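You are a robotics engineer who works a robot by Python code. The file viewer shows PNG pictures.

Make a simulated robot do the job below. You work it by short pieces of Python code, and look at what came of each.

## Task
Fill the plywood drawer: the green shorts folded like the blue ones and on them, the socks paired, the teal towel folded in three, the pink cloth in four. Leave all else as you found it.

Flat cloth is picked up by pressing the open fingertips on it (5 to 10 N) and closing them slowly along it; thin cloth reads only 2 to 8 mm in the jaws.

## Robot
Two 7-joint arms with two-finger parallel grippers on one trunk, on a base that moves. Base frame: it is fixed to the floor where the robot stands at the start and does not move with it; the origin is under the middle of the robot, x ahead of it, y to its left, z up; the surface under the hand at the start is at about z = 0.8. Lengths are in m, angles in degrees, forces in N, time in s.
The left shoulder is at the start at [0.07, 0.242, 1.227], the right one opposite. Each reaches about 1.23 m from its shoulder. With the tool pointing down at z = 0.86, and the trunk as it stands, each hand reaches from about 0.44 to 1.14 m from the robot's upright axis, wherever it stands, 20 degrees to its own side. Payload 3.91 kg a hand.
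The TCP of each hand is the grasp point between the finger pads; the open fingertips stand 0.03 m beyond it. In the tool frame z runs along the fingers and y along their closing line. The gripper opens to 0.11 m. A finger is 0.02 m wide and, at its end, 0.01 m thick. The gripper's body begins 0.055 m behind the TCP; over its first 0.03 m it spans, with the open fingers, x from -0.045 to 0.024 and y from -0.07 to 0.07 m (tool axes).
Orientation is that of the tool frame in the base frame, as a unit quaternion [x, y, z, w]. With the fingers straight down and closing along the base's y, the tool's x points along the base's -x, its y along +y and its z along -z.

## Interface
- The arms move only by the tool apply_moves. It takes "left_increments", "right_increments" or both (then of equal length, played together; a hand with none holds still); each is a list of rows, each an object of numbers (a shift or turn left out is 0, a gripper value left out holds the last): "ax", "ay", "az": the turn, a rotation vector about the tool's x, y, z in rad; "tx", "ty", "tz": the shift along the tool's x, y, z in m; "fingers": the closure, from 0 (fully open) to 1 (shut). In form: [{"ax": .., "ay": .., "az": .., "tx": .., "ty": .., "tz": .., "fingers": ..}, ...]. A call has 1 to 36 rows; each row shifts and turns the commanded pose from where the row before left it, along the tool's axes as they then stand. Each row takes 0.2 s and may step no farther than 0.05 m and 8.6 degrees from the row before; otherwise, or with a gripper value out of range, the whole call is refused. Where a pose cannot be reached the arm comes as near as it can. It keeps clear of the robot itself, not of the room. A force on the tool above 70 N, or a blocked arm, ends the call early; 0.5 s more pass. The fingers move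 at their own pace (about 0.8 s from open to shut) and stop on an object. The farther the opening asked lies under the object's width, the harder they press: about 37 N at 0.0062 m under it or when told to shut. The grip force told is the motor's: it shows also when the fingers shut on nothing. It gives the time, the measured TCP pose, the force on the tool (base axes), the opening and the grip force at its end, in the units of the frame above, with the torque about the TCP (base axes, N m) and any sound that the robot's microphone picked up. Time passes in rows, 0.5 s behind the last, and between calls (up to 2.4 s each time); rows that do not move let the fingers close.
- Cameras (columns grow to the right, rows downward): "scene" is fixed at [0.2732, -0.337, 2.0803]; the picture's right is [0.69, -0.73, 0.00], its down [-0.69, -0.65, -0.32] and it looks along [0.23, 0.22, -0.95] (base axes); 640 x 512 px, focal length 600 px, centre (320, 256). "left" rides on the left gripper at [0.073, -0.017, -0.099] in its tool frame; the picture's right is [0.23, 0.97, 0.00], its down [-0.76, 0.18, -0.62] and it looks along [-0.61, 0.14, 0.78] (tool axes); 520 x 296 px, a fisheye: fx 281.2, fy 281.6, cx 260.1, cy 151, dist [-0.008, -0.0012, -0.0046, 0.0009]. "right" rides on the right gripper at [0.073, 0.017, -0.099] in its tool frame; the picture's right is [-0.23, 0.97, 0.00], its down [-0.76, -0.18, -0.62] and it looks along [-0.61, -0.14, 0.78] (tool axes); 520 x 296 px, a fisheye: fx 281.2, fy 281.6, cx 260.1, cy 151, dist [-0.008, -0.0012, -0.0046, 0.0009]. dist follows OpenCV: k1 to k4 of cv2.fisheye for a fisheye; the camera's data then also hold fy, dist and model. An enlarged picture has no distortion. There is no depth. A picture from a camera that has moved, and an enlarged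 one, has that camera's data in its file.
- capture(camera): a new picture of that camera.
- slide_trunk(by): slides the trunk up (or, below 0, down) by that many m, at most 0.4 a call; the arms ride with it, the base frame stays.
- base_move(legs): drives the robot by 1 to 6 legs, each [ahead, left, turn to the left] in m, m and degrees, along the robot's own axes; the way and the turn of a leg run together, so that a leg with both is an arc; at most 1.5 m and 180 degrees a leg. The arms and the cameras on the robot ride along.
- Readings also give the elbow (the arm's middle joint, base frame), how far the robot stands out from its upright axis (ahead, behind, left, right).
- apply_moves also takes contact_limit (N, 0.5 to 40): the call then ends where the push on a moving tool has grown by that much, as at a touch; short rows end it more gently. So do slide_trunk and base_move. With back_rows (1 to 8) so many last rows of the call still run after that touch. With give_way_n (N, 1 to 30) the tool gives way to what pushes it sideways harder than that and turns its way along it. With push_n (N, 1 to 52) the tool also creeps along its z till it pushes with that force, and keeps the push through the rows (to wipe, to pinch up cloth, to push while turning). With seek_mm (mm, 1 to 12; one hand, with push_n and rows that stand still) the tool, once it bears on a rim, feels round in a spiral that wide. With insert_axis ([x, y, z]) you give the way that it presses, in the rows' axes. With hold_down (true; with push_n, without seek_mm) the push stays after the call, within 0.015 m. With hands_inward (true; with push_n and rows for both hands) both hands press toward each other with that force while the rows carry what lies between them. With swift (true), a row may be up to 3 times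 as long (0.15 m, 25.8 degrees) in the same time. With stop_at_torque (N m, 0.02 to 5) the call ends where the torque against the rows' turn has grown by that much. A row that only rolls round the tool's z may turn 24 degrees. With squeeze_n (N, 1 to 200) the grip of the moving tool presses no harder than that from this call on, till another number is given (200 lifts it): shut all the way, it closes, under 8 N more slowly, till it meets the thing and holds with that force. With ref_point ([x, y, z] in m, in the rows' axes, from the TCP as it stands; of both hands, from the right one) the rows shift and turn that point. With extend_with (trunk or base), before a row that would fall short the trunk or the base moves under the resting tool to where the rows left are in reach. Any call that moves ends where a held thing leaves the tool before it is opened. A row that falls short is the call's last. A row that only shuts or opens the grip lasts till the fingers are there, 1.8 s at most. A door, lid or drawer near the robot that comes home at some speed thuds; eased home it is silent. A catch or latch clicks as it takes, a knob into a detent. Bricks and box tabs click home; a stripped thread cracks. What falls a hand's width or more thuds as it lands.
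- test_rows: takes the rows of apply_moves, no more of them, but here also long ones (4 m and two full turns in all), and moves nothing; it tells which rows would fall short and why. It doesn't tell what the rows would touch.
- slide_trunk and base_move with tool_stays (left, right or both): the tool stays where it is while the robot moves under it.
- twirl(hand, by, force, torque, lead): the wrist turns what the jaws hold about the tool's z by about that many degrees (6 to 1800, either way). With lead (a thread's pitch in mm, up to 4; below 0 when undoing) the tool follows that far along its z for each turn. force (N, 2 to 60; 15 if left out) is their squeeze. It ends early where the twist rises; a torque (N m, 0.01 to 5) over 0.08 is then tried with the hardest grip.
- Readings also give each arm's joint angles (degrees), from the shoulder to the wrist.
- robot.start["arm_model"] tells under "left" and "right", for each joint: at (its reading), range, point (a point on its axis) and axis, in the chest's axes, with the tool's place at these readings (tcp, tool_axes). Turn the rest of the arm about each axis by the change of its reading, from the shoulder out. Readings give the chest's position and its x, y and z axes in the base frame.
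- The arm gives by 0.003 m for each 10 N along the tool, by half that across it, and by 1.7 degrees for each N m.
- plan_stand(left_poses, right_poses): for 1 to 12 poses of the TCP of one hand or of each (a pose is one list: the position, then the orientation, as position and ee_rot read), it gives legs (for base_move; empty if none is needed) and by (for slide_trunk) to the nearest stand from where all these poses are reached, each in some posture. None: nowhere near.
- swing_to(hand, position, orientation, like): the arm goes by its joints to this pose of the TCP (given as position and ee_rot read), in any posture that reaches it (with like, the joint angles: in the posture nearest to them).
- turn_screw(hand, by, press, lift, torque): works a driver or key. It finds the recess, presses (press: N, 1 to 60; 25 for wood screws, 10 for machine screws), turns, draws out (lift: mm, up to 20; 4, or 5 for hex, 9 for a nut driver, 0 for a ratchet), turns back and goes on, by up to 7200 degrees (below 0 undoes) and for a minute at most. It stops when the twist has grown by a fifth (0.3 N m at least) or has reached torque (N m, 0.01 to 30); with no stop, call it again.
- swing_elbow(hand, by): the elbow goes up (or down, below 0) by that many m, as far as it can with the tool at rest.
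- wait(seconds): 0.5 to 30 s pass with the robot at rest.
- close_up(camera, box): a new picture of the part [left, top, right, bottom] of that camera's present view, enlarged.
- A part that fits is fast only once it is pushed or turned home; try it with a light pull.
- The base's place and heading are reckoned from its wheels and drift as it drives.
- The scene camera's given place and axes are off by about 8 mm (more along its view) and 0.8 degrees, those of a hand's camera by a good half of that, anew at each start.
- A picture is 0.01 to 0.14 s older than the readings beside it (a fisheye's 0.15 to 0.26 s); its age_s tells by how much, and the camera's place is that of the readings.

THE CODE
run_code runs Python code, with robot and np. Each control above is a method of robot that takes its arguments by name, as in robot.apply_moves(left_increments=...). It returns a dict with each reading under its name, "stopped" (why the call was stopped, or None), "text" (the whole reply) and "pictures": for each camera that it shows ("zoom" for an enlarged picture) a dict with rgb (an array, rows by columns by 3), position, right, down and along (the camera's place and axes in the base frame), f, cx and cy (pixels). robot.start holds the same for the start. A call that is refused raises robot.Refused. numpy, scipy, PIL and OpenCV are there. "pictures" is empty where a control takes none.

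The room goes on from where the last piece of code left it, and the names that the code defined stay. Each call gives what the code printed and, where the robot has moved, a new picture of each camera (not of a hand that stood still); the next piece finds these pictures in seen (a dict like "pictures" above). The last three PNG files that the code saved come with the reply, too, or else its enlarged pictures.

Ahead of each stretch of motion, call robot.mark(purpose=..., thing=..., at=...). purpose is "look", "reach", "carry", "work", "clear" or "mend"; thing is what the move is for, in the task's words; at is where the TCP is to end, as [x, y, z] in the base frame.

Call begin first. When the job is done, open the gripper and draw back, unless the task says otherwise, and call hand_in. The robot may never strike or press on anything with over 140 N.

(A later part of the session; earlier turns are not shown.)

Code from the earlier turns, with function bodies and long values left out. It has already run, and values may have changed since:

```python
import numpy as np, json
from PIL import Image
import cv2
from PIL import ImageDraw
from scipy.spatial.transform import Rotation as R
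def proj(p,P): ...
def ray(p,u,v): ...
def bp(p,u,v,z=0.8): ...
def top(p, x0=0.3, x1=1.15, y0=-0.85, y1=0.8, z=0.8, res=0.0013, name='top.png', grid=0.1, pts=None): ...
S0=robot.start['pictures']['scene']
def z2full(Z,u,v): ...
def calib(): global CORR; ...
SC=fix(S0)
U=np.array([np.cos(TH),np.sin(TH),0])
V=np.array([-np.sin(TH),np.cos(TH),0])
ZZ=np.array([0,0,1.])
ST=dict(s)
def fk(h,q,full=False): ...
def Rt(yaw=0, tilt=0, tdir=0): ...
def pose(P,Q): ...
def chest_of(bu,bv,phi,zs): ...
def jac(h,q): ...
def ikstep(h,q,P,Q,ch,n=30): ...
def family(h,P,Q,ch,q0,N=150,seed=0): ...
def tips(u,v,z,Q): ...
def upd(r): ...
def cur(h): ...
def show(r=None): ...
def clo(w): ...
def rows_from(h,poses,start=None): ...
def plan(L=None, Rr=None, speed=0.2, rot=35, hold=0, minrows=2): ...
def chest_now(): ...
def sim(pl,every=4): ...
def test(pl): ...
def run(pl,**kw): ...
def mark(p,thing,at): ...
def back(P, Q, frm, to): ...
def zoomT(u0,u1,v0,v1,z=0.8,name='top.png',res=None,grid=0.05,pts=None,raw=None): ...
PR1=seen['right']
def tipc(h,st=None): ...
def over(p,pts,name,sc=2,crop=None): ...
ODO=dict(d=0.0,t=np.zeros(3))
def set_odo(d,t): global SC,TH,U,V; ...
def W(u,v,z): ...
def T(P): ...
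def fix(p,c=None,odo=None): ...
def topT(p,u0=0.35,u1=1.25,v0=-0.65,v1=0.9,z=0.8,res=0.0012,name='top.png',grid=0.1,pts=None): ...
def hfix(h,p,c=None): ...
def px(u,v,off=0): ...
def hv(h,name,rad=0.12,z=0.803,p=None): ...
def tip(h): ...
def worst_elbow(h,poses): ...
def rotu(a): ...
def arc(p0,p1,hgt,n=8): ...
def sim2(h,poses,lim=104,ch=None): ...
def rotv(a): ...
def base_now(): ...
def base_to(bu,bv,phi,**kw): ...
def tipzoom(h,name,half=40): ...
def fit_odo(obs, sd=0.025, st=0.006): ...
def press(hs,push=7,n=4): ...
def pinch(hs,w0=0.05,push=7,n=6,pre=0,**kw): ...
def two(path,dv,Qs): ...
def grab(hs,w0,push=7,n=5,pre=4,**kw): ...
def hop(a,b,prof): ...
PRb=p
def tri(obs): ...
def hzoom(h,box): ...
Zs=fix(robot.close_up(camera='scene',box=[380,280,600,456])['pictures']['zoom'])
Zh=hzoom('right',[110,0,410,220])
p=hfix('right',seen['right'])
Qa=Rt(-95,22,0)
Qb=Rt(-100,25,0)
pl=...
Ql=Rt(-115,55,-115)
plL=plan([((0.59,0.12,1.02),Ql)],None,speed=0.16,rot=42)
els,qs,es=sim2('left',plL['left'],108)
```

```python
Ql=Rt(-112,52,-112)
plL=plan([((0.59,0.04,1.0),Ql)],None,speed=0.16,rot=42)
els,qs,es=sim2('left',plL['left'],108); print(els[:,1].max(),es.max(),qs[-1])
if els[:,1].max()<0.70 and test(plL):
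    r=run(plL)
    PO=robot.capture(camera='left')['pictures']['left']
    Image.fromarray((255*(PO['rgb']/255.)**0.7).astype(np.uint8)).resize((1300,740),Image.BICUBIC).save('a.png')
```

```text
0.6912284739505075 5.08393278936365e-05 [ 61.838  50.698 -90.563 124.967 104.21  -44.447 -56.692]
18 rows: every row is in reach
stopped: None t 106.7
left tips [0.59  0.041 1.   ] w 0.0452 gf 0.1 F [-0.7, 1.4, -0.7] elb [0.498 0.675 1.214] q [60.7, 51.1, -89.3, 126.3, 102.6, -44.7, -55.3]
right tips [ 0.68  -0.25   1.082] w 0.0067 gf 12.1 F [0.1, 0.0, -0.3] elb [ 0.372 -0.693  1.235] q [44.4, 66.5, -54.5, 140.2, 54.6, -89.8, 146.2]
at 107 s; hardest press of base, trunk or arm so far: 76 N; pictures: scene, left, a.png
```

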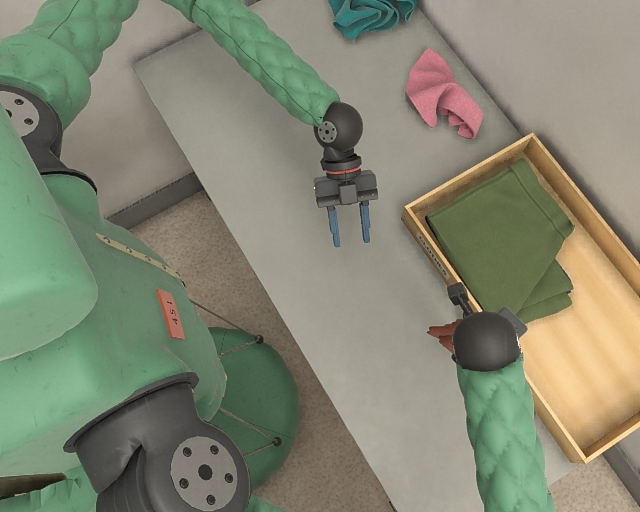

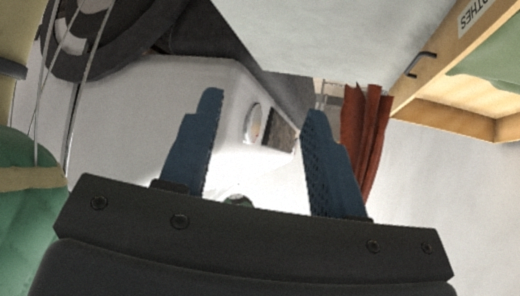

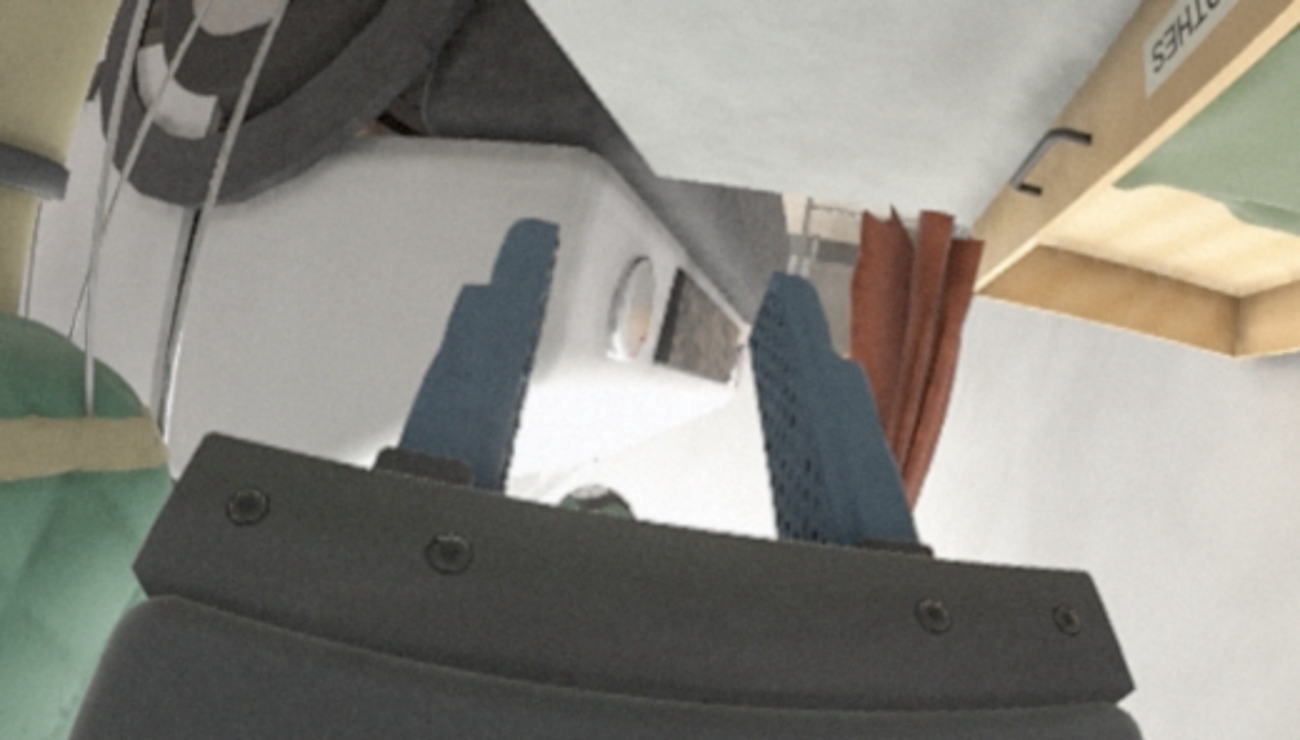

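```python
p=hfix('left',PO); c=T(p['position']); print(c)
def dirT(p,u,v): d=ray(p,u,v); return np.array([d@U,d@V,d[2]])
pr=hfix('right',seen['right']) if 'right' in seen else None
# upright view along -v
def upright(p,az,name,f=450,w=1000,h=700):
    a=np.radians(az); fw=np.cos(a)*U+np.sin(a)*V; rt=np.cross(fw,ZZ)
    X,Y=np.meshgrid((np.arange(w)-w/2)/f,(np.arange(h)-h*0.3)/f); D=fw+X[...,None]*rt-Y[...,None]*ZZ
    uv=proj(p,p['position']+D).astype(np.float32); img=cv2.remap(np.ascontiguousarray(p['rgb']),uv[...,0],uv[...,1],cv2.INTER_CUBIC)
    im=Image.fromarray(img); d=ImageDraw.Draw(im); d.line([(0,h*.3),(w,h*.3)],fill=(255,0,0)); im.save(name)
upright(p,-110,'a.png')
for nm,uv in dict(cornerLow=(595,152),sideLow=(420,137),lampTop=(630,360),lampLow=(645,258),grilleTopNear=(655,365),grilleTopFar=(735,385),grilleLowNear=(680,268),hoodFar=(730,405),hoodSide=(390,430),hoodCorner=(540,385),elbow=(595,487)).items():
    d=dirT(p,uv[0]/2.5,uv[1]/2.5); print(nm,d,[ (c+d*(vv-c[1])/d[1]).round(2) for vv in(-0.62,-0.72)])
pb=hfix('right',PRb); cb=T(pb['position'])
for uv in[(3,182),(14,285)]: print(dirT(pb,*uv),cb)
print(tri([(p,595/2.5,152/2.5),(pb,3,182)]))
R2=Zh
print(proj(p,np.array(ST['right_elbow']))*2.5)
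```

```text
[0.627 0.183 1.02 ]
cornerLow [-0.357 -0.887 -0.293] [array([ 0.3 , -0.62,  0.75]), array([ 0.26, -0.72,  0.72])]
sideLow [-0.574 -0.775 -0.264] [array([ 0.03, -0.62,  0.75]), array([-0.04, -0.72,  0.71])]
lampTop [-0.272 -0.962 -0.017] [array([ 0.4 , -0.62,  1.01]), array([ 0.37, -0.72,  1.  ])]
lampLow [-0.274 -0.948 -0.163] [array([ 0.4 , -0.62,  0.88]), array([ 0.37, -0.72,  0.86])]
grilleTopNear [-0.237 -0.971 -0.017] [array([ 0.43, -0.62,  1.01]), array([ 0.41, -0.72,  1.  ])]
grilleTopFar [-0.122 -0.993 -0.01 ] [array([ 0.53, -0.62,  1.01]), array([ 0.52, -0.72,  1.01])]
grilleLowNear [-0.224 -0.962 -0.158] [array([ 0.44, -0.62,  0.89]), array([ 0.42, -0.72,  0.87])]
hoodFar [-0.123 -0.992  0.019] [array([ 0.53, -0.62,  1.04]), array([ 0.52, -0.72,  1.04])]
hoodSide [-0.555 -0.82   0.14 ] [array([ 0.08, -0.62,  1.16]), array([ 0.02, -0.72,  1.17])]
hoodCorner [-0.384 -0.922  0.041] [array([ 0.29, -0.62,  1.06]), array([ 0.25, -0.72,  1.06])]
elbow [-0.283 -0.944  0.168] [array([ 0.39, -0.62,  1.16]), array([ 0.36, -0.72,  1.18])]
[-0.298 -0.867 -0.401] [ 0.452 -0.248  0.938]
[-0.124 -0.98  -0.157] [ 0.452 -0.248  0.938]
(array([ 0.312, -0.625,  0.758]), [0.0105, 0.0105])
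[592.686 531.026]
at 107 s; hardest press of base, trunk or arm so far: 76 N; pictures: a.png
```

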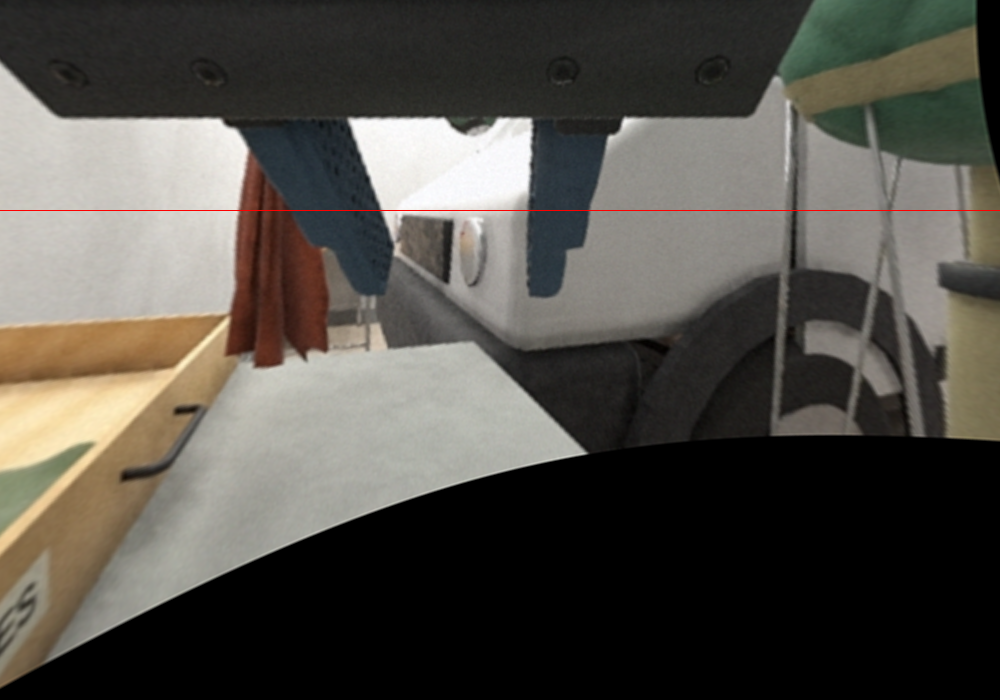

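```python
mark('carry','socks',(0.805,-0.465,0.857))
pl=plan(None,[((0.85,-0.39,1.10),Rt(-88,22,0)),((1.0,-0.485,1.07),Qa),((1.04,-0.495,1.015),Qa),((0.995,-0.488,0.97),Qa),((0.92,-0.477,0.905),Qb),((0.855,-0.468,0.855),Qb),((0.822,-0.465,0.83),Qb)],speed=0.14)
plL=plan([((0.76,0.22,0.99),Rt(-45,20,-80),0.11),((0.93,0.49,0.98),Rt(25),0.11)],None,speed=0.14,rot=35)
def merge(a,b):
    out={**a,**b}; n=max(len(v) for v in out.values())
    return {h:v+[v[-1]]*(n-len(v)) for h,v in out.items()}
pl=merge(pl,plL)
els,qs,es=sim2('left',pl['left'],108); print(els[:,1].max(),es.max(),worst_elbow('left',pl['left']).max())
els2,qs,es=sim2('right',pl['right'],108); print(els2[-1])
if els[:,1].max()<0.705 and test(pl): r=run(pl)
Z=zoomT(0.72,1.15,-0.58,-0.15,z=0.815,name='a.png',raw='b.png')
```

```text
0.7177184117961541 7.338130081097021e-06 0.7177390581514431
[ 0.316 -0.697  1.191]
at 107 s; hardest press of base, trunk or arm so far: 76 N; pictures: b.png, a.png
```

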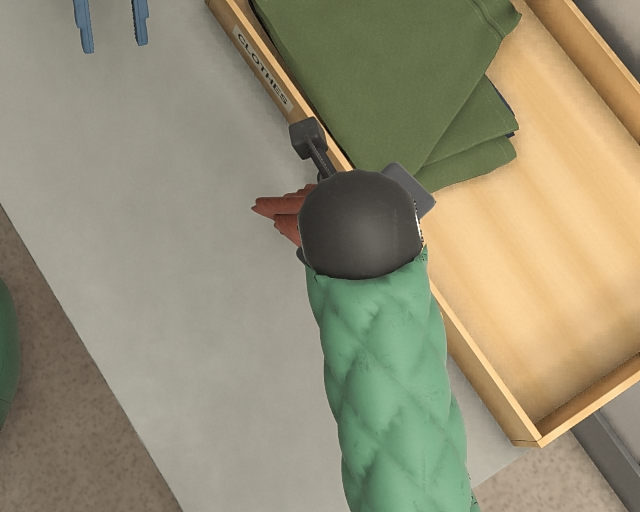

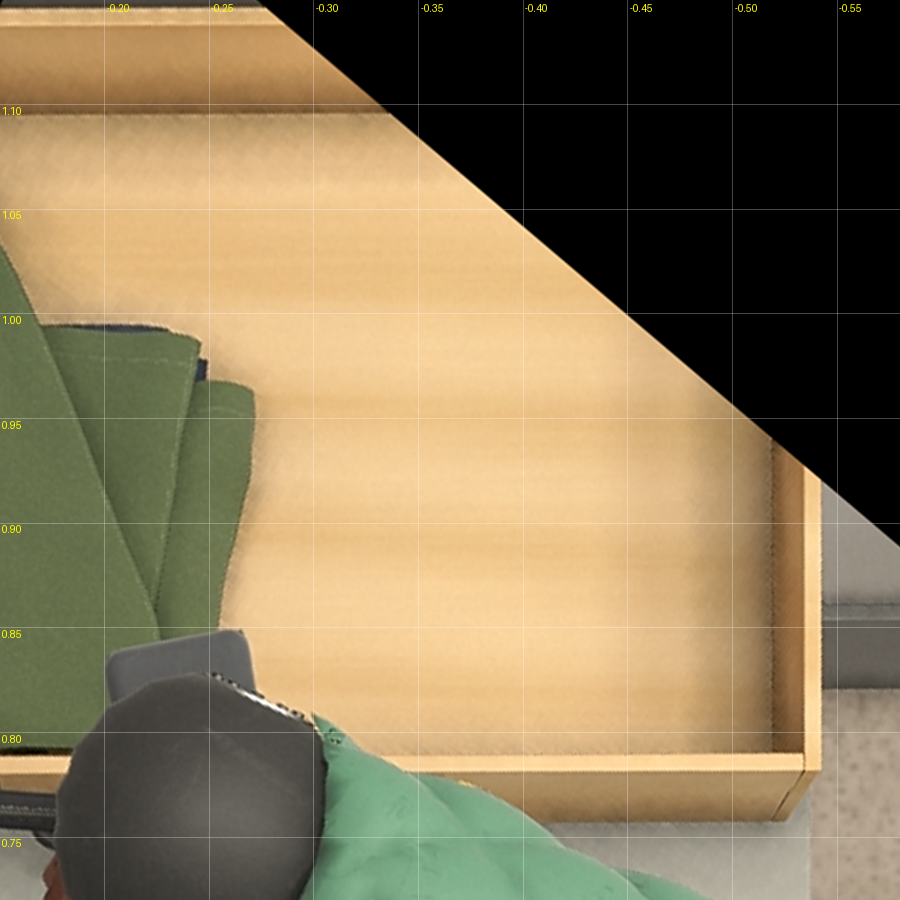

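```python
Qb=Rt(-100,22,0)
pl=plan(None,[((0.85,-0.39,1.10),Rt(-88,22,0)),((1.0,-0.485,1.07),Qa),((1.045,-0.495,1.015),Qa),((1.0,-0.488,0.97),Qa),((0.925,-0.477,0.905),Qb),((0.86,-0.468,0.857),Qb),((0.824,-0.465,0.833),Qb)],speed=0.14)
plL=plan([((0.80,0.13,0.98),Rt(-50,22,-80),0.11),((0.945,0.47,0.97),Rt(28),0.11)],None,speed=0.14,rot=35)
pl=merge(pl,plL)
els,qs,es=sim2('left',pl['left'],108); print(els[:,1].max(),es.max(),worst_elbow('left',pl['left']).max())
if els[:,1].max()<0.705 and test(pl): r=run(pl)
Z=zoomT(0.72,1.15,-0.58,-0.15,z=0.815,name='a.png',raw='b.png')
```

```text
0.690643691612194 1.0604961368720987e-05 0.6908609294193602
29 rows: every row is in reach
stopped: None t 113.6
left tips [0.946 0.469 0.973] w 0.1096 gf 0.1 F [-0.2, -0.3, 0.5] elb [0.509 0.699 1.325] q [78.7, 55.1, -94.5, 87.2, 83.5, -75.4, 60.4]
right tips [ 0.824 -0.465  0.834] w 0.0067 gf 12.5 F [0.3, 0.1, -0.2] elb [ 0.319 -0.698  1.2  ] q [28.8, 67.6, -54.0, 103.9, 49.9, -55.7, 139.5]
at 114 s; hardest press of base, trunk or arm so far: 76 N; pictures: scene, right, left, b.png, a.png
```

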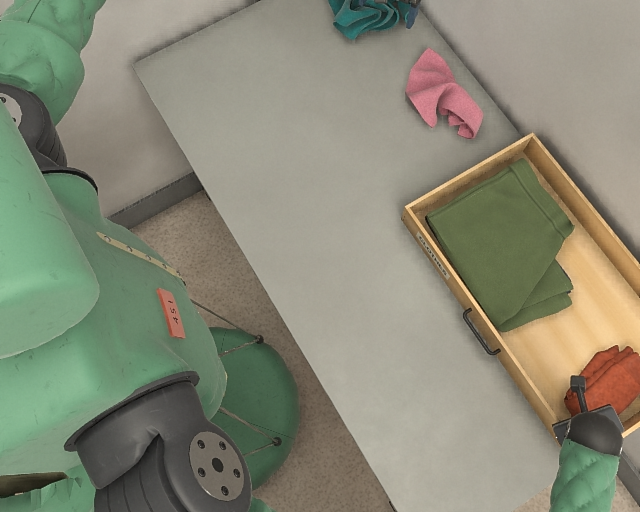

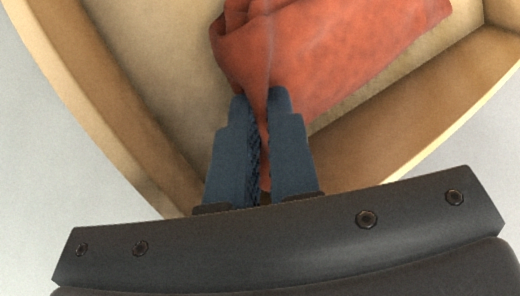

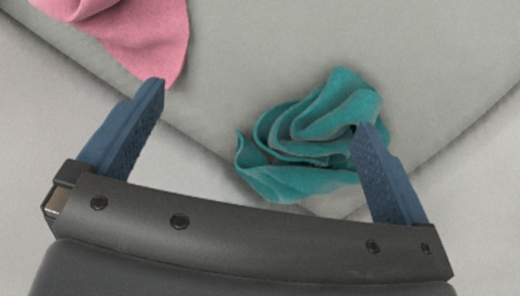

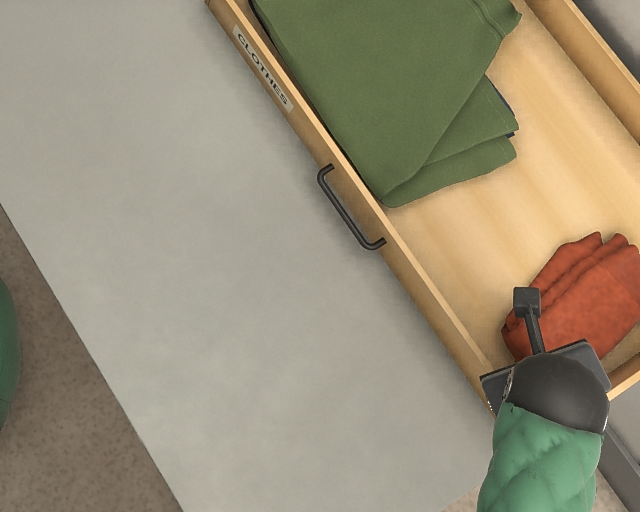

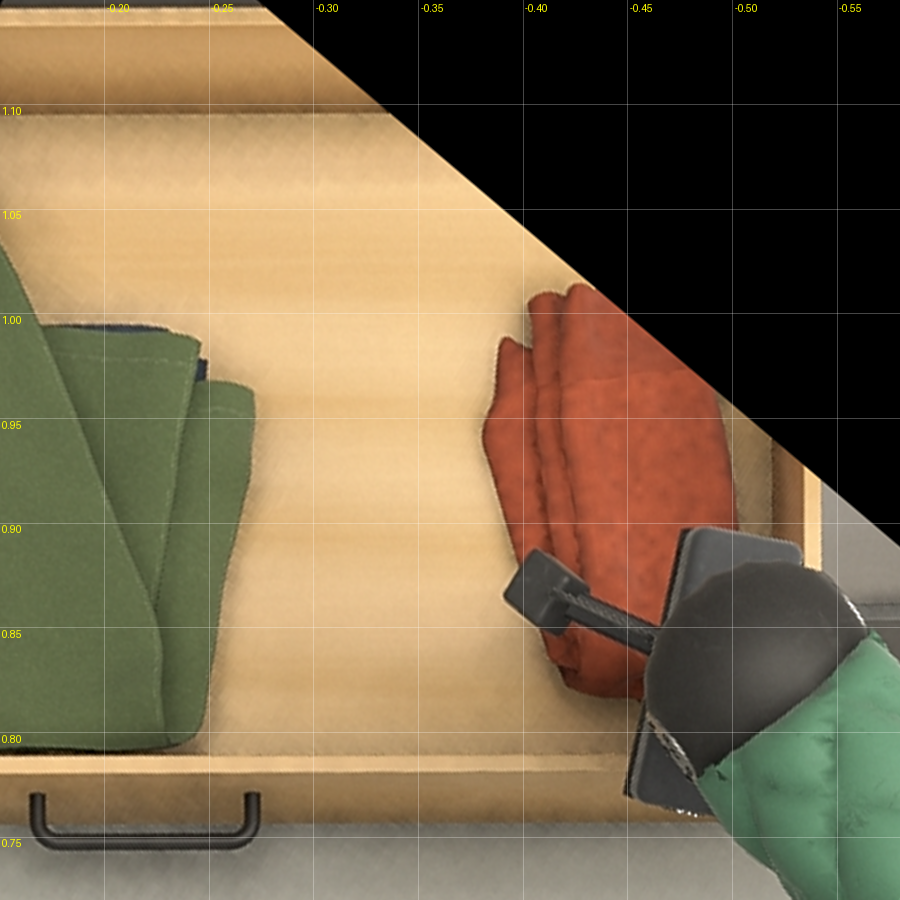

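```python
ZT1=hzoom('left',[220,50,410,220]); Image.fromarray(ZT1['rgb']).resize((1040,1040),Image.LANCZOS).save('a.png')
ZT2=fix(robot.close_up(camera='scene',box=[320,0,430,60])['pictures']['zoom']); Image.fromarray(ZT2['rgb']).resize((1280,1024),Image.LANCZOS).save('b.png')
pr1=PR1; Image.fromarray(PR1['rgb'][0:190,190:400]).resize((1050,950),Image.BICUBIC).save('c.png')
print(ZT1['rgb'].shape,ZT2['rgb'].shape)
```

```text
(520, 520, 3) (512, 640, 3)
at 114 s; hardest press of base, trunk or arm so far: 76 N; pictures: a.png, b.png, c.png
```

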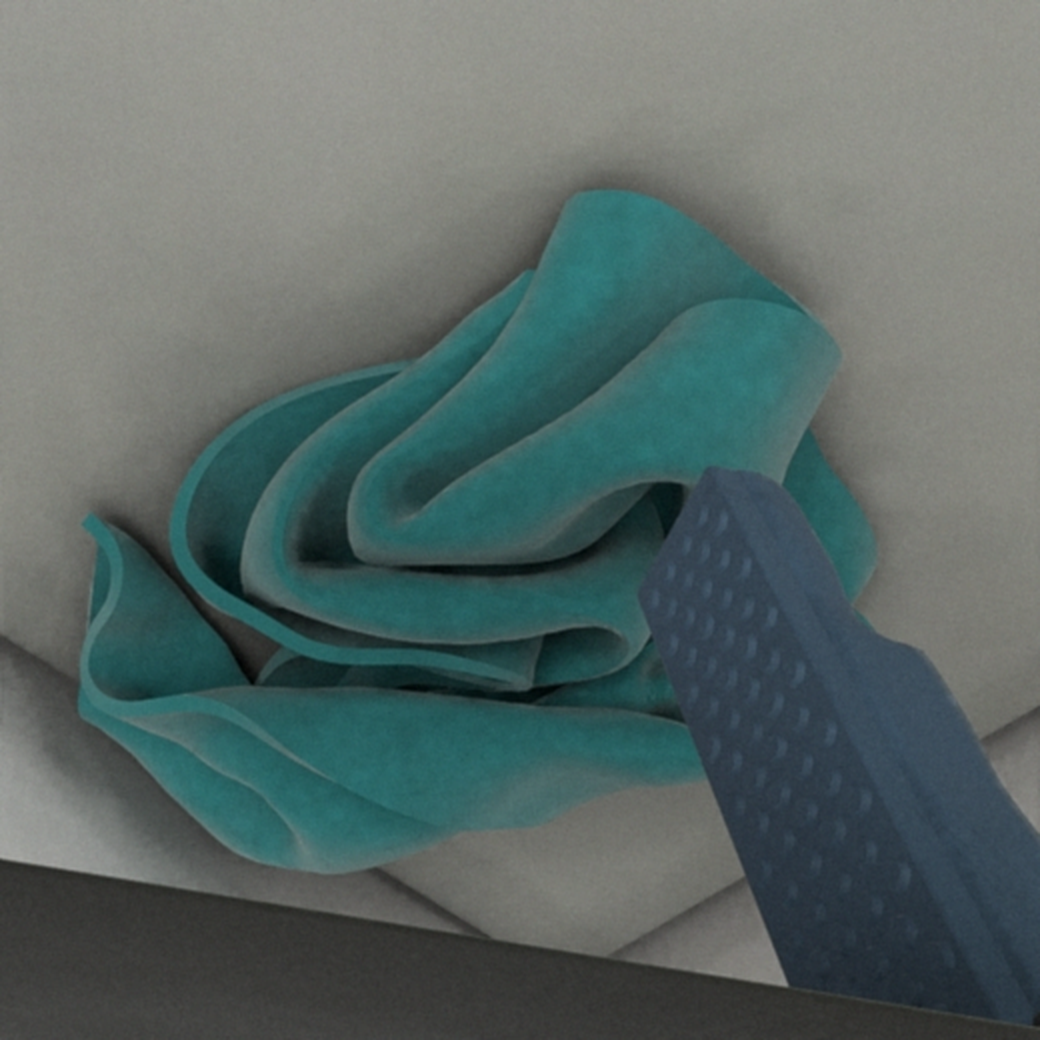

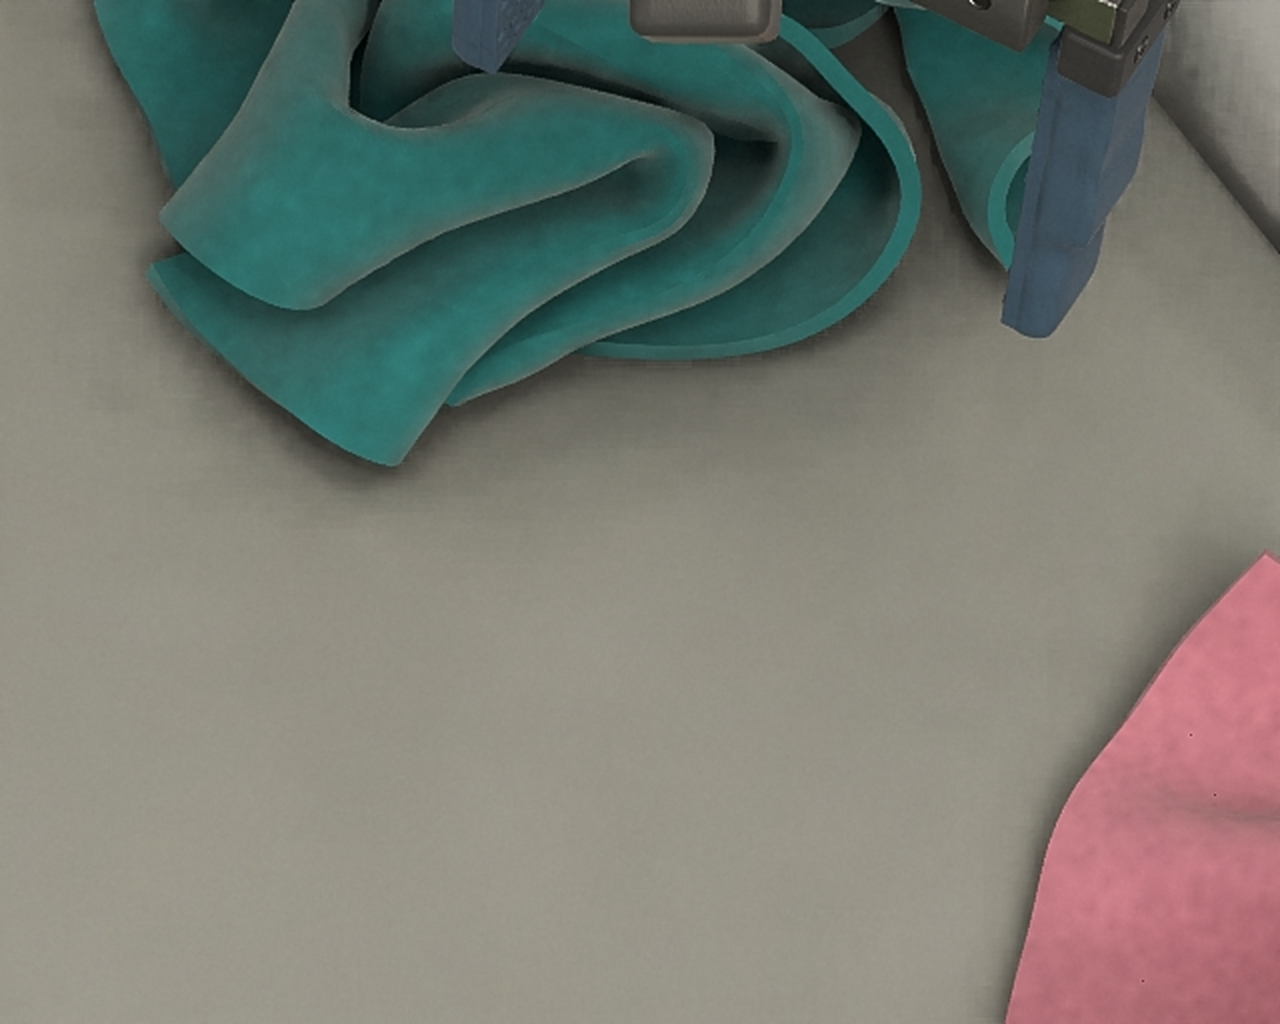

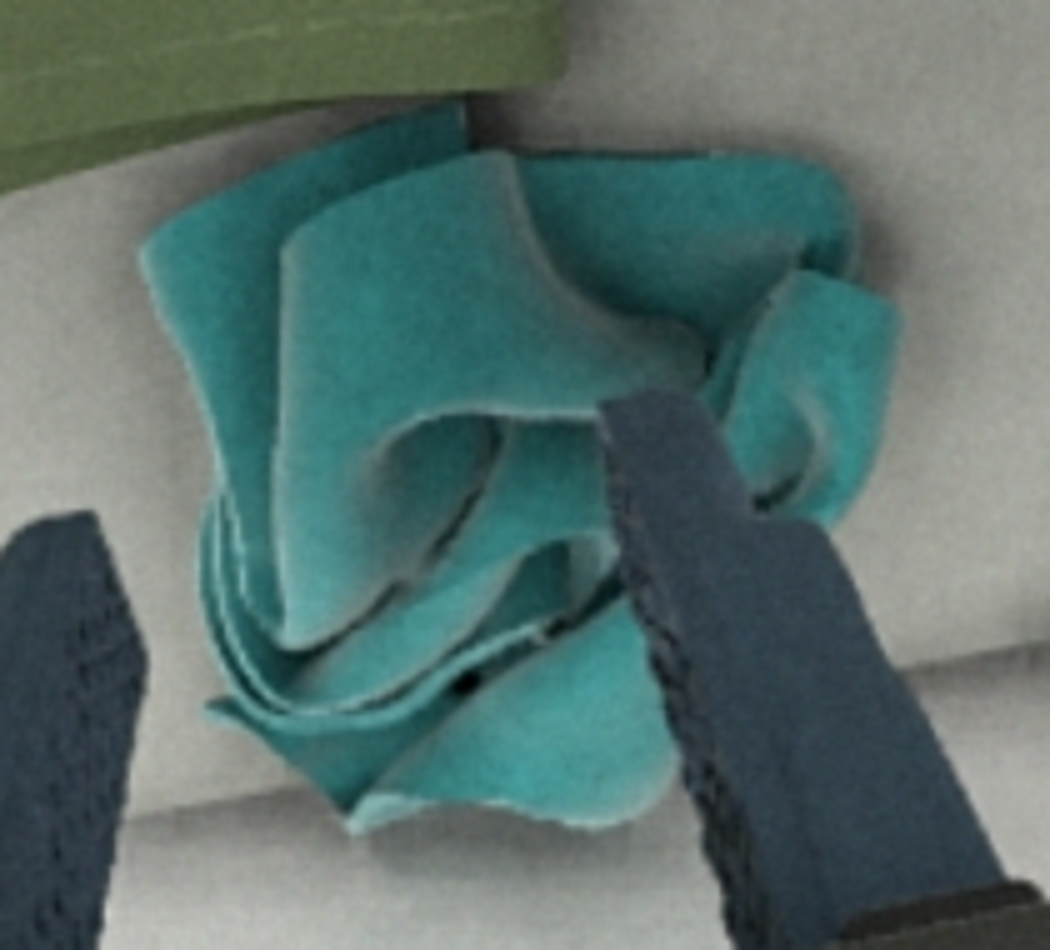

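```python
im=Image.fromarray(S0['rgb'][0:50,370:430]).resize((960,800),Image.BICUBIC); im.save('a.png')
# PR1 was taken at the second stand: express it in the present odometry frame
def reframe(p,odo_old):
    d0,t0=odo_old; Rz=R.from_euler('z',ODO['d']-d0); q=dict(p)
    for k in('right','down','along'): q[k]=Rz.apply(p[k])
    q['position']=Rz.apply(p['position']-t0)+ODO['t']; return q
P1=reframe(hfix('right',PR1),(np.radians(-1.7325),np.array([-0.005,0.009,0])))
c_s=(SC,300+312/2.91,68/2.91)
print('corner',tri([(ZT1,45,260),c_s]),tri([(ZT1,45,260),(P1,190+207/5,712/5)]),tri([(ZT1,45,260),(P1,190+207/5,712/5),c_s]))
print('bend',tri([(ZT1,42,352),(P1,190+352/5,828/5)]))
for nm,uv in dict(foot=(255,680),mid=(180,590),loopfront=(175,520)).items(): print(nm,T(bp(ZT1,uv[0]/2,uv[1]/2,0.803)),T(bp(ZT1,uv[0]/2,uv[1]/2,0.83)))
topT(ZT1,0.88,1.2,0.45,0.8,z=0.83,res=0.0004,name='b.png',grid=0.05)
print(T(ZT1['position']))
```

```text
corner (array([1.073, 0.534, 0.793]), [0.002, 0.002]) (array([1.065, 0.53 , 0.806]), [0.0024, 0.0024]) (array([1.068, 0.529, 0.803]), [0.0032, 0.0023, 0.0017])
bend (array([1.106, 0.561, 0.824]), [0.0033, 0.0033])
foot [1.078 0.602 0.803] [1.061 0.585 0.83 ]
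mid [1.067 0.563 0.803] [1.051 0.55  0.83 ]
loopfront [1.05  0.547 0.803] [1.035 0.535 0.83 ]
[0.889 0.418 1.101]
at 114 s; hardest press of base, trunk or arm so far: 76 N; pictures: a.png, b.png
```

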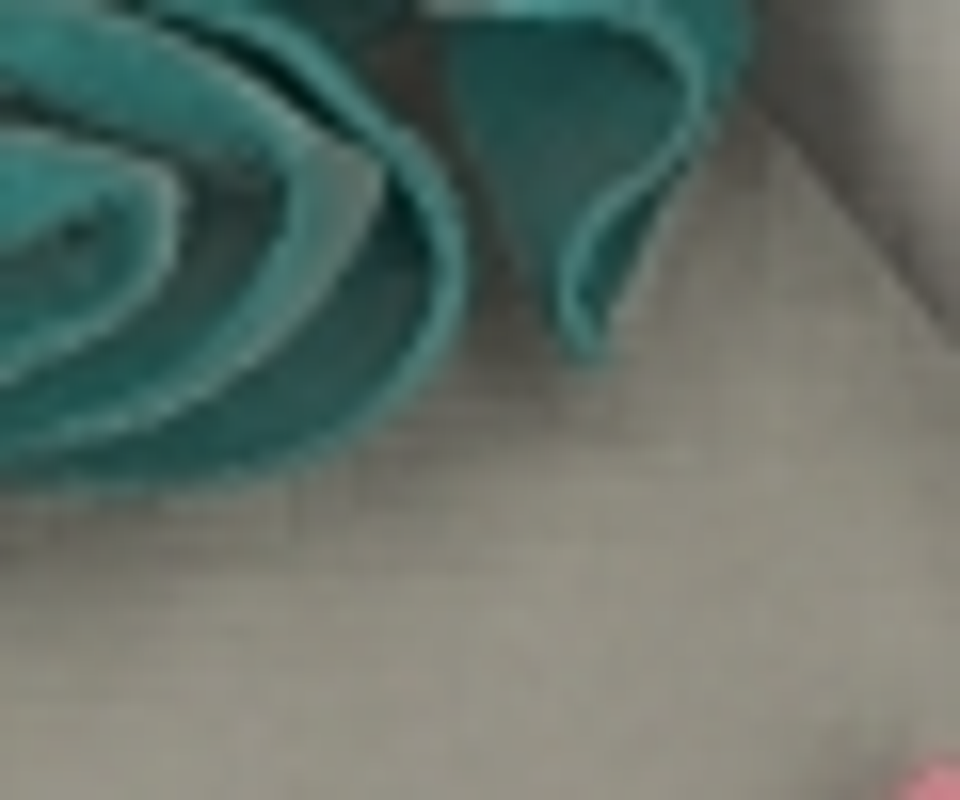

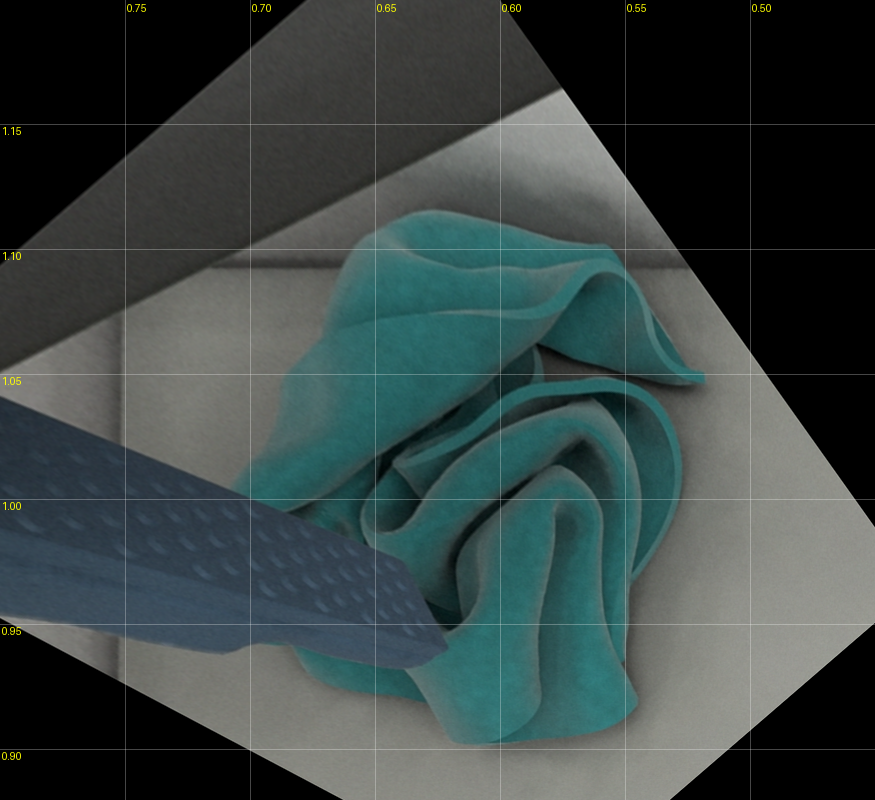

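```python
mark('clear','socks',(0.80,-0.45,0.95))
tr=tip('right'); QR=cur('right')[1]
r=run(plan(None,[(tr+[0.003,0,0.002],QR,0.028)],hold=1))
QA=rotv(16)*rotu(24)*Rt(84); zA=QA.apply([0,0,1]); zA=np.array([zA@U,zA@V,zA[2]]); print(zA)
gA=np.array([1.081,0.547,0.812])
plR=plan(None,[((0.815,-0.465,0.87),QR,0.028),((0.79,-0.43,0.94),Rt(-85,15,0),0.05),((0.70,-0.20,1.0),Rt(-40,10,60),0.05)],speed=0.16)
plL=plan([(gA-0.09*zA+[0,0,0.01],QA,0.048),(gA-0.045*zA,QA,0.048)],None,speed=0.12)
pl=merge(plR,plL)
els,qs,es=sim2('left',pl['left'],108); print(els[:,1].max(),es.max(),qs[-1])
els2,qs,es=sim2('right',pl['right'],108); print(els2[::3])
mark('reach','teal towel',gA-0.03*zA)
if els[:,1].max()<0.705 and test(pl): r=run(pl)
ZT3=hzoom('left',[150,20,370,210]); over(ZT3,[W(1.068,0.529,0.803),W(*gA)],'a.png',2)
Z=zoomT(0.72,1.15,-0.58,-0.15,z=0.815,name='b.png')
```

```text
stopped: None t 114.3
left tips [0.946 0.469 0.973] w 0.1096 gf 0.1 F [0.2, -0.3, 0.4] elb [0.509 0.699 1.325] q [78.7, 55.1, -94.5, 87.2, 83.5, -75.4, 60.4]
right tips [ 0.826 -0.465  0.836] w 0.0277 gf 0.1 F [0.2, 0.0, 0.0] elb [ 0.319 -0.697  1.2  ] q [28.9, 67.5, -53.9, 103.9, 49.5, -55.8, 139.7]
[ 0.252  0.407 -0.878]
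0.6894840927643906 7.918914208919904e-06 [ 71.156  40.549 -97.637  64.324  53.941 -65.997 125.725]
[[ 0.322 -0.699  1.201]
 [ 0.325 -0.711  1.238]
 [ 0.335 -0.71   1.242]
 [ 0.368 -0.691  1.221]
 [ 0.414 -0.656  1.186]]
13 rows: every row is in reach
stopped: None t 118.1
left tips [1.069 0.53  0.851] w 0.0481 gf 0.0 F [-0.3, -1.2, 1.1] elb [0.581 0.612 1.257] q [72.0, 41.9, -98.2, 67.1, 53.6, -66.9, 127.4]
right tips [ 0.701 -0.2    1.001] w 0.0497 gf 0.0 F [-0.3, -0.3, -0.6] elb [ 0.41  -0.659  1.191] q [44.1, 59.6, -58.9, 128.9, 66.2, -85.1, 102.5]
at 118 s; hardest press of base, trunk or arm so far: 76 N; pictures: scene, right, left, a.png, b.png
```

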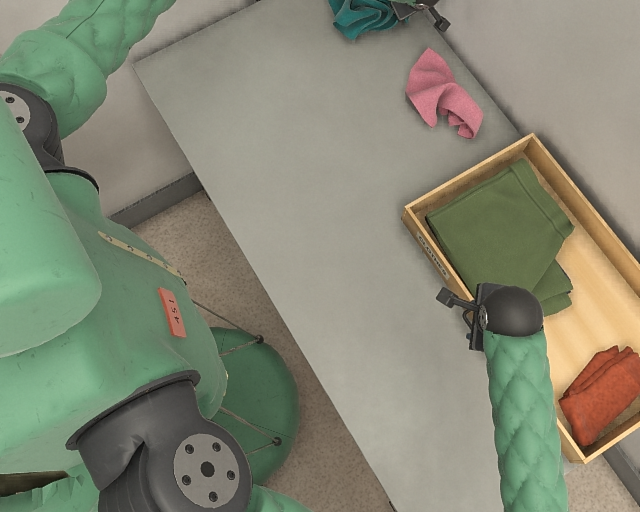

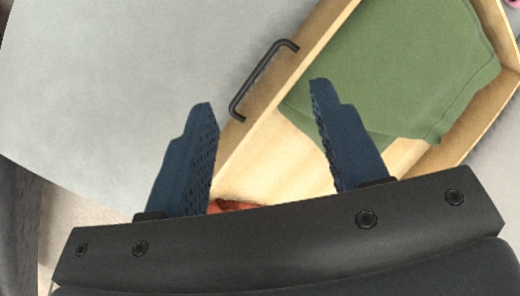

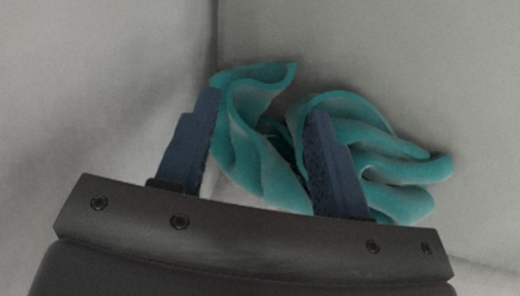

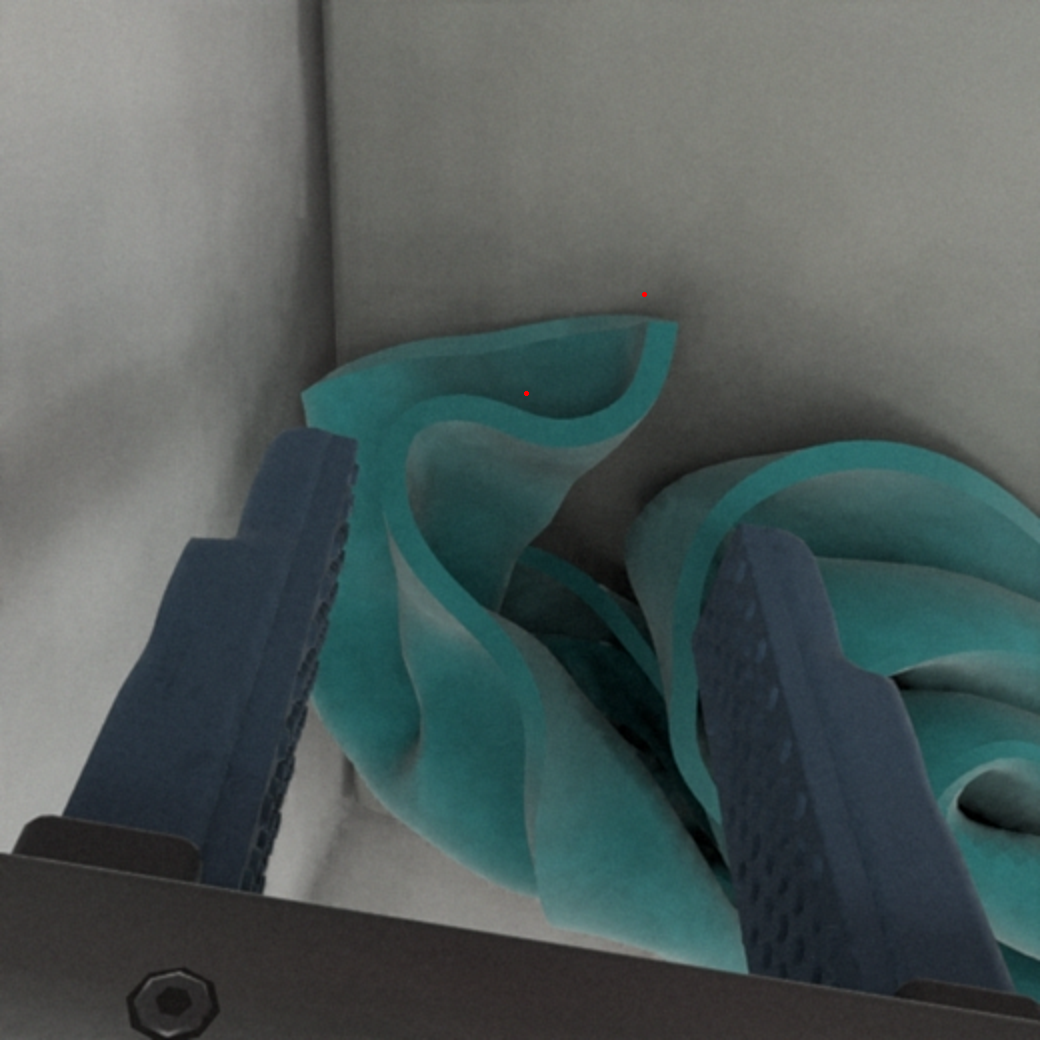

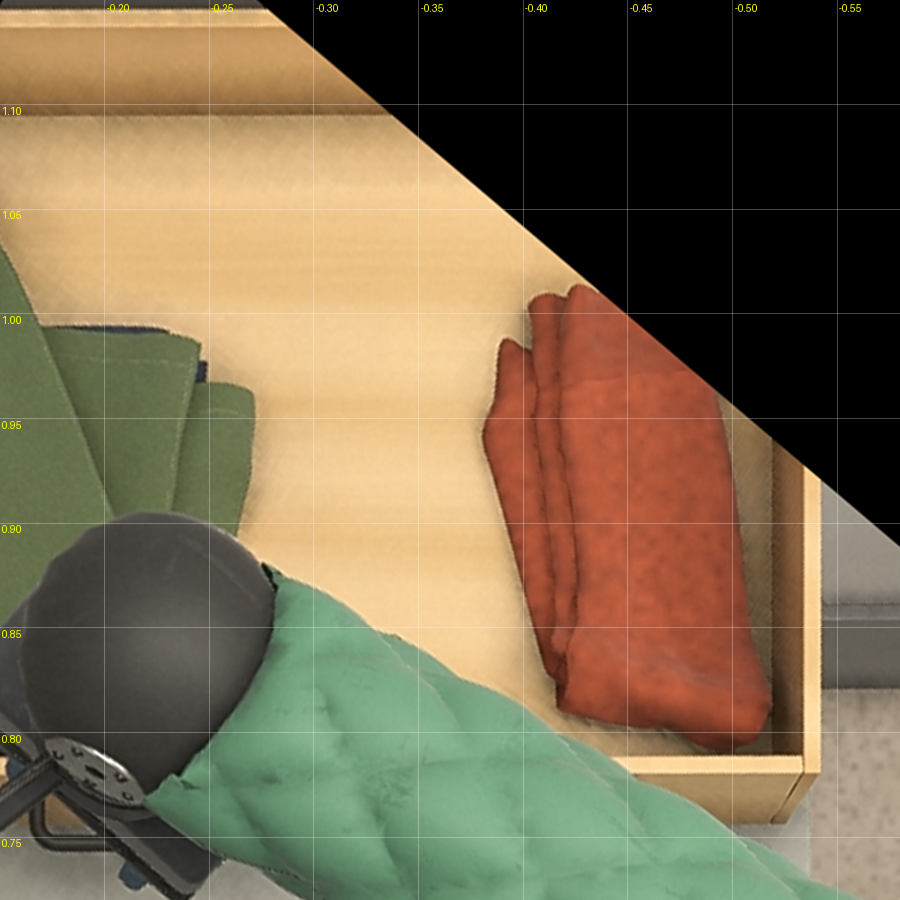

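```python
for nm,a,b in[('corner',(662,322),(90,520)),('backedge',(305,397),(80,712)),('s1',(590,432),(116,575)),('s2',(400,470),(92,690)),('loop',(720,510),(200,580))]:
    print(nm,tri([(ZT3,a[0]/2,a[1]/2),(ZT1,b[0]/2,b[1]/2)]))
print(np.array([T(x) for x in tipc('left')]))
print(T(bp(ZT3,330/2,200/2,0.8)))
```

```text
corner (array([1.064, 0.529, 0.806]), [0.0009, 0.0009])
backedge (array([1.119, 0.568, 0.809]), [0.0015, 0.0015])
s1 (array([1.068, 0.541, 0.818]), [0.0022, 0.0022])
s2 (array([1.095, 0.556, 0.827]), [0.0006, 0.0006])
loop (array([1.048, 0.554, 0.819]), [0.0035, 0.0035])
[[1.046 0.523 0.841]
 [1.046 0.541 0.85 ]
 [1.036 0.524 0.839]
 [1.036 0.542 0.847]
 [1.092 0.519 0.852]
 [1.092 0.537 0.861]
 [1.102 0.518 0.855]
 [1.102 0.536 0.863]]
[1.119 0.534 0.8  ]
at 118 s; hardest press of base, trunk or arm so far: 76 N; pictures: none, as the robot has not moved
```

```python
pl=plan([((1.078,0.541,0.8135),QA,0.048)],None,speed=0.06); r=run(pl,contact_limit=8)
pl=plan([((1.076,0.541,0.811),QA,0.03),((1.074,0.541,0.8085),QA,0.014),((1.073,0.541,0.8075),QA,0.0)],None,speed=0.008,hold=3); r=run(pl)
ZT3=hzoom('left',[150,20,370,210]); Image.fromarray(ZT3['rgb']).save('a.png')
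```

```text
stopped: None t 120.2
left tips [1.079 0.541 0.814] w 0.0481 gf 0.0 F [-0.1, -1.3, 1.3] elb [0.586 0.596 1.234] q [69.3, 39.8, -97.3, 61.4, 53.2, -63.1, 125.3]
right tips [ 0.701 -0.2    1.   ] w 0.0497 gf 0.0 F [-0.4, -0.2, -0.6] elb [ 0.41  -0.659  1.191] q [44.1, 59.7, -58.9, 128.9, 66.1, -85.0, 102.4]
stopped: None t 122.3
left tips [1.072 0.541 0.808] w 0.004 gf 13.3 F [0.5, -1.2, 3.0] elb [0.586 0.596 1.234] q [69.1, 39.8, -98.2, 61.8, 52.7, -63.2, 126.1]
right tips [ 0.701 -0.2    1.   ] w 0.0497 gf 0.0 F [-0.1, -0.3, -0.7] elb [ 0.409 -0.659  1.192] q [43.9, 59.7, -59.0, 128.8, 66.0, -84.9, 102.4]
at 122 s; hardest press of base, trunk or arm so far: 76 N; pictures: scene, left, a.png
```

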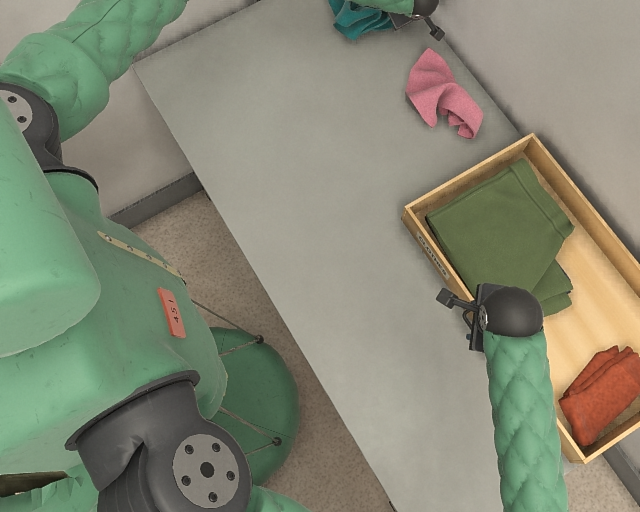

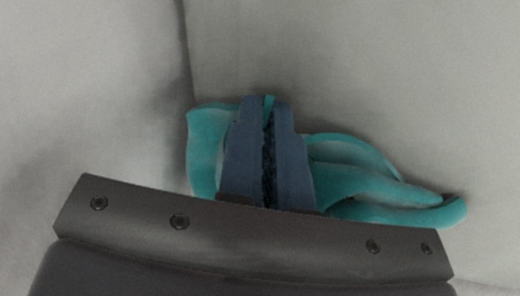

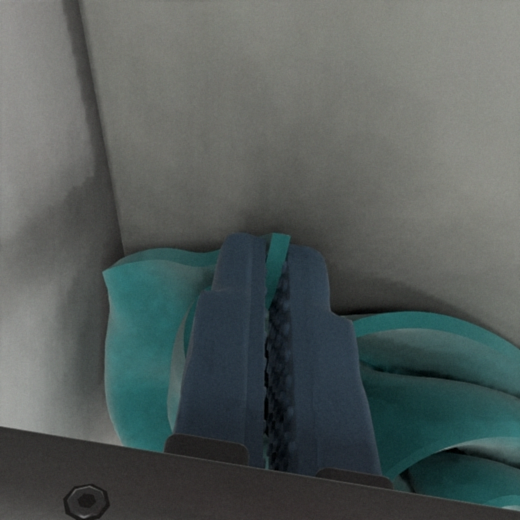

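```python
plL=plan([((1.06,0.535,0.88),QA),((1.03,0.52,1.05),Rt(40,22,10)),((0.98,0.46,1.24),Rt(-25,35,0)),((0.88,0.33,1.36),Rt(-70,48,0)),((0.80,0.25,1.39),Rt(-90,50,0))],None,speed=0.17,rot=38)
plR=plan(None,[((0.66,-0.07,1.08),Rt(68,60,68),0.05)],speed=0.1,rot=25)
pl=merge(plL,plR)
els,qs,es=sim2('left',pl['left'],108); print(np.c_[els,qs][::3],els[:,1].max(),es.max())
els2,qs,es=sim2('right',pl['right'],108); print(np.c_[els2,qs][::4]); test(pl)
```

```text
[[  0.589   0.593   1.237  69.533  39.599 -97.957  61.38   53.526 -63.686 125.168]
 [  0.562   0.644   1.287  74.909  46.521 -97.443  73.751  55.443 -66.711 118.332]
 [  0.524   0.688   1.33   79.98   53.353 -96.539  82.371  63.131 -63.082  93.902]
 [  0.495   0.714   1.362  84.552  57.754 -95.419  87.709  70.743 -62.553  69.134]
 [  0.474   0.729   1.389  89.407  60.709 -95.88   94.716  68.373 -63.295  51.016]
 [  0.454   0.741   1.411  93.922  63.099 -95.805 100.783  68.051 -63.282  31.597]
 [  0.439   0.749   1.432  98.598  64.713 -95.655 107.897  66.212 -64.687  14.715]
 [  0.436   0.748   1.456 103.844  64.535 -95.624 118.349  60.925 -68.915   3.574]
 [  0.445   0.739   1.481 108.45   62.603 -95.73  127.797  58.179 -73.609  -6.362]
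 [  0.465   0.721   1.508 111.97   59.223 -95.789 134.594  58.463 -79.221 -11.199]] 0.7492758952490798 2.3241735619218253e-05
[[  0.414  -0.657   1.188  44.01   59.068 -59.343 127.973  65.291 -84.308 100.412]
 [  0.402  -0.666   1.194  43.249  60.733 -60.316 132.75   58.046 -77.13   88.657]
 [  0.387  -0.676   1.201  42.138  62.737 -61.399 136.403  51.613 -67.871  75.633]
 [  0.373  -0.685   1.21   41.192  64.775 -62.733 138.517  47.217 -57.005  61.359]
 [  0.363  -0.692   1.22   41.314  66.478 -64.8   139.062  46.287 -45.234  44.877]
 [  0.364  -0.696   1.232  43.931  67.493 -68.703 138.21   51.17  -33.711  24.153]
 [  0.376  -0.696   1.246  49.175  67.617 -74.474 136.687  62.371 -25.5     1.123]]
28 rows: every row is in reach
at 122 s; hardest press of base, trunk or arm so far: 76 N; pictures: scene
```

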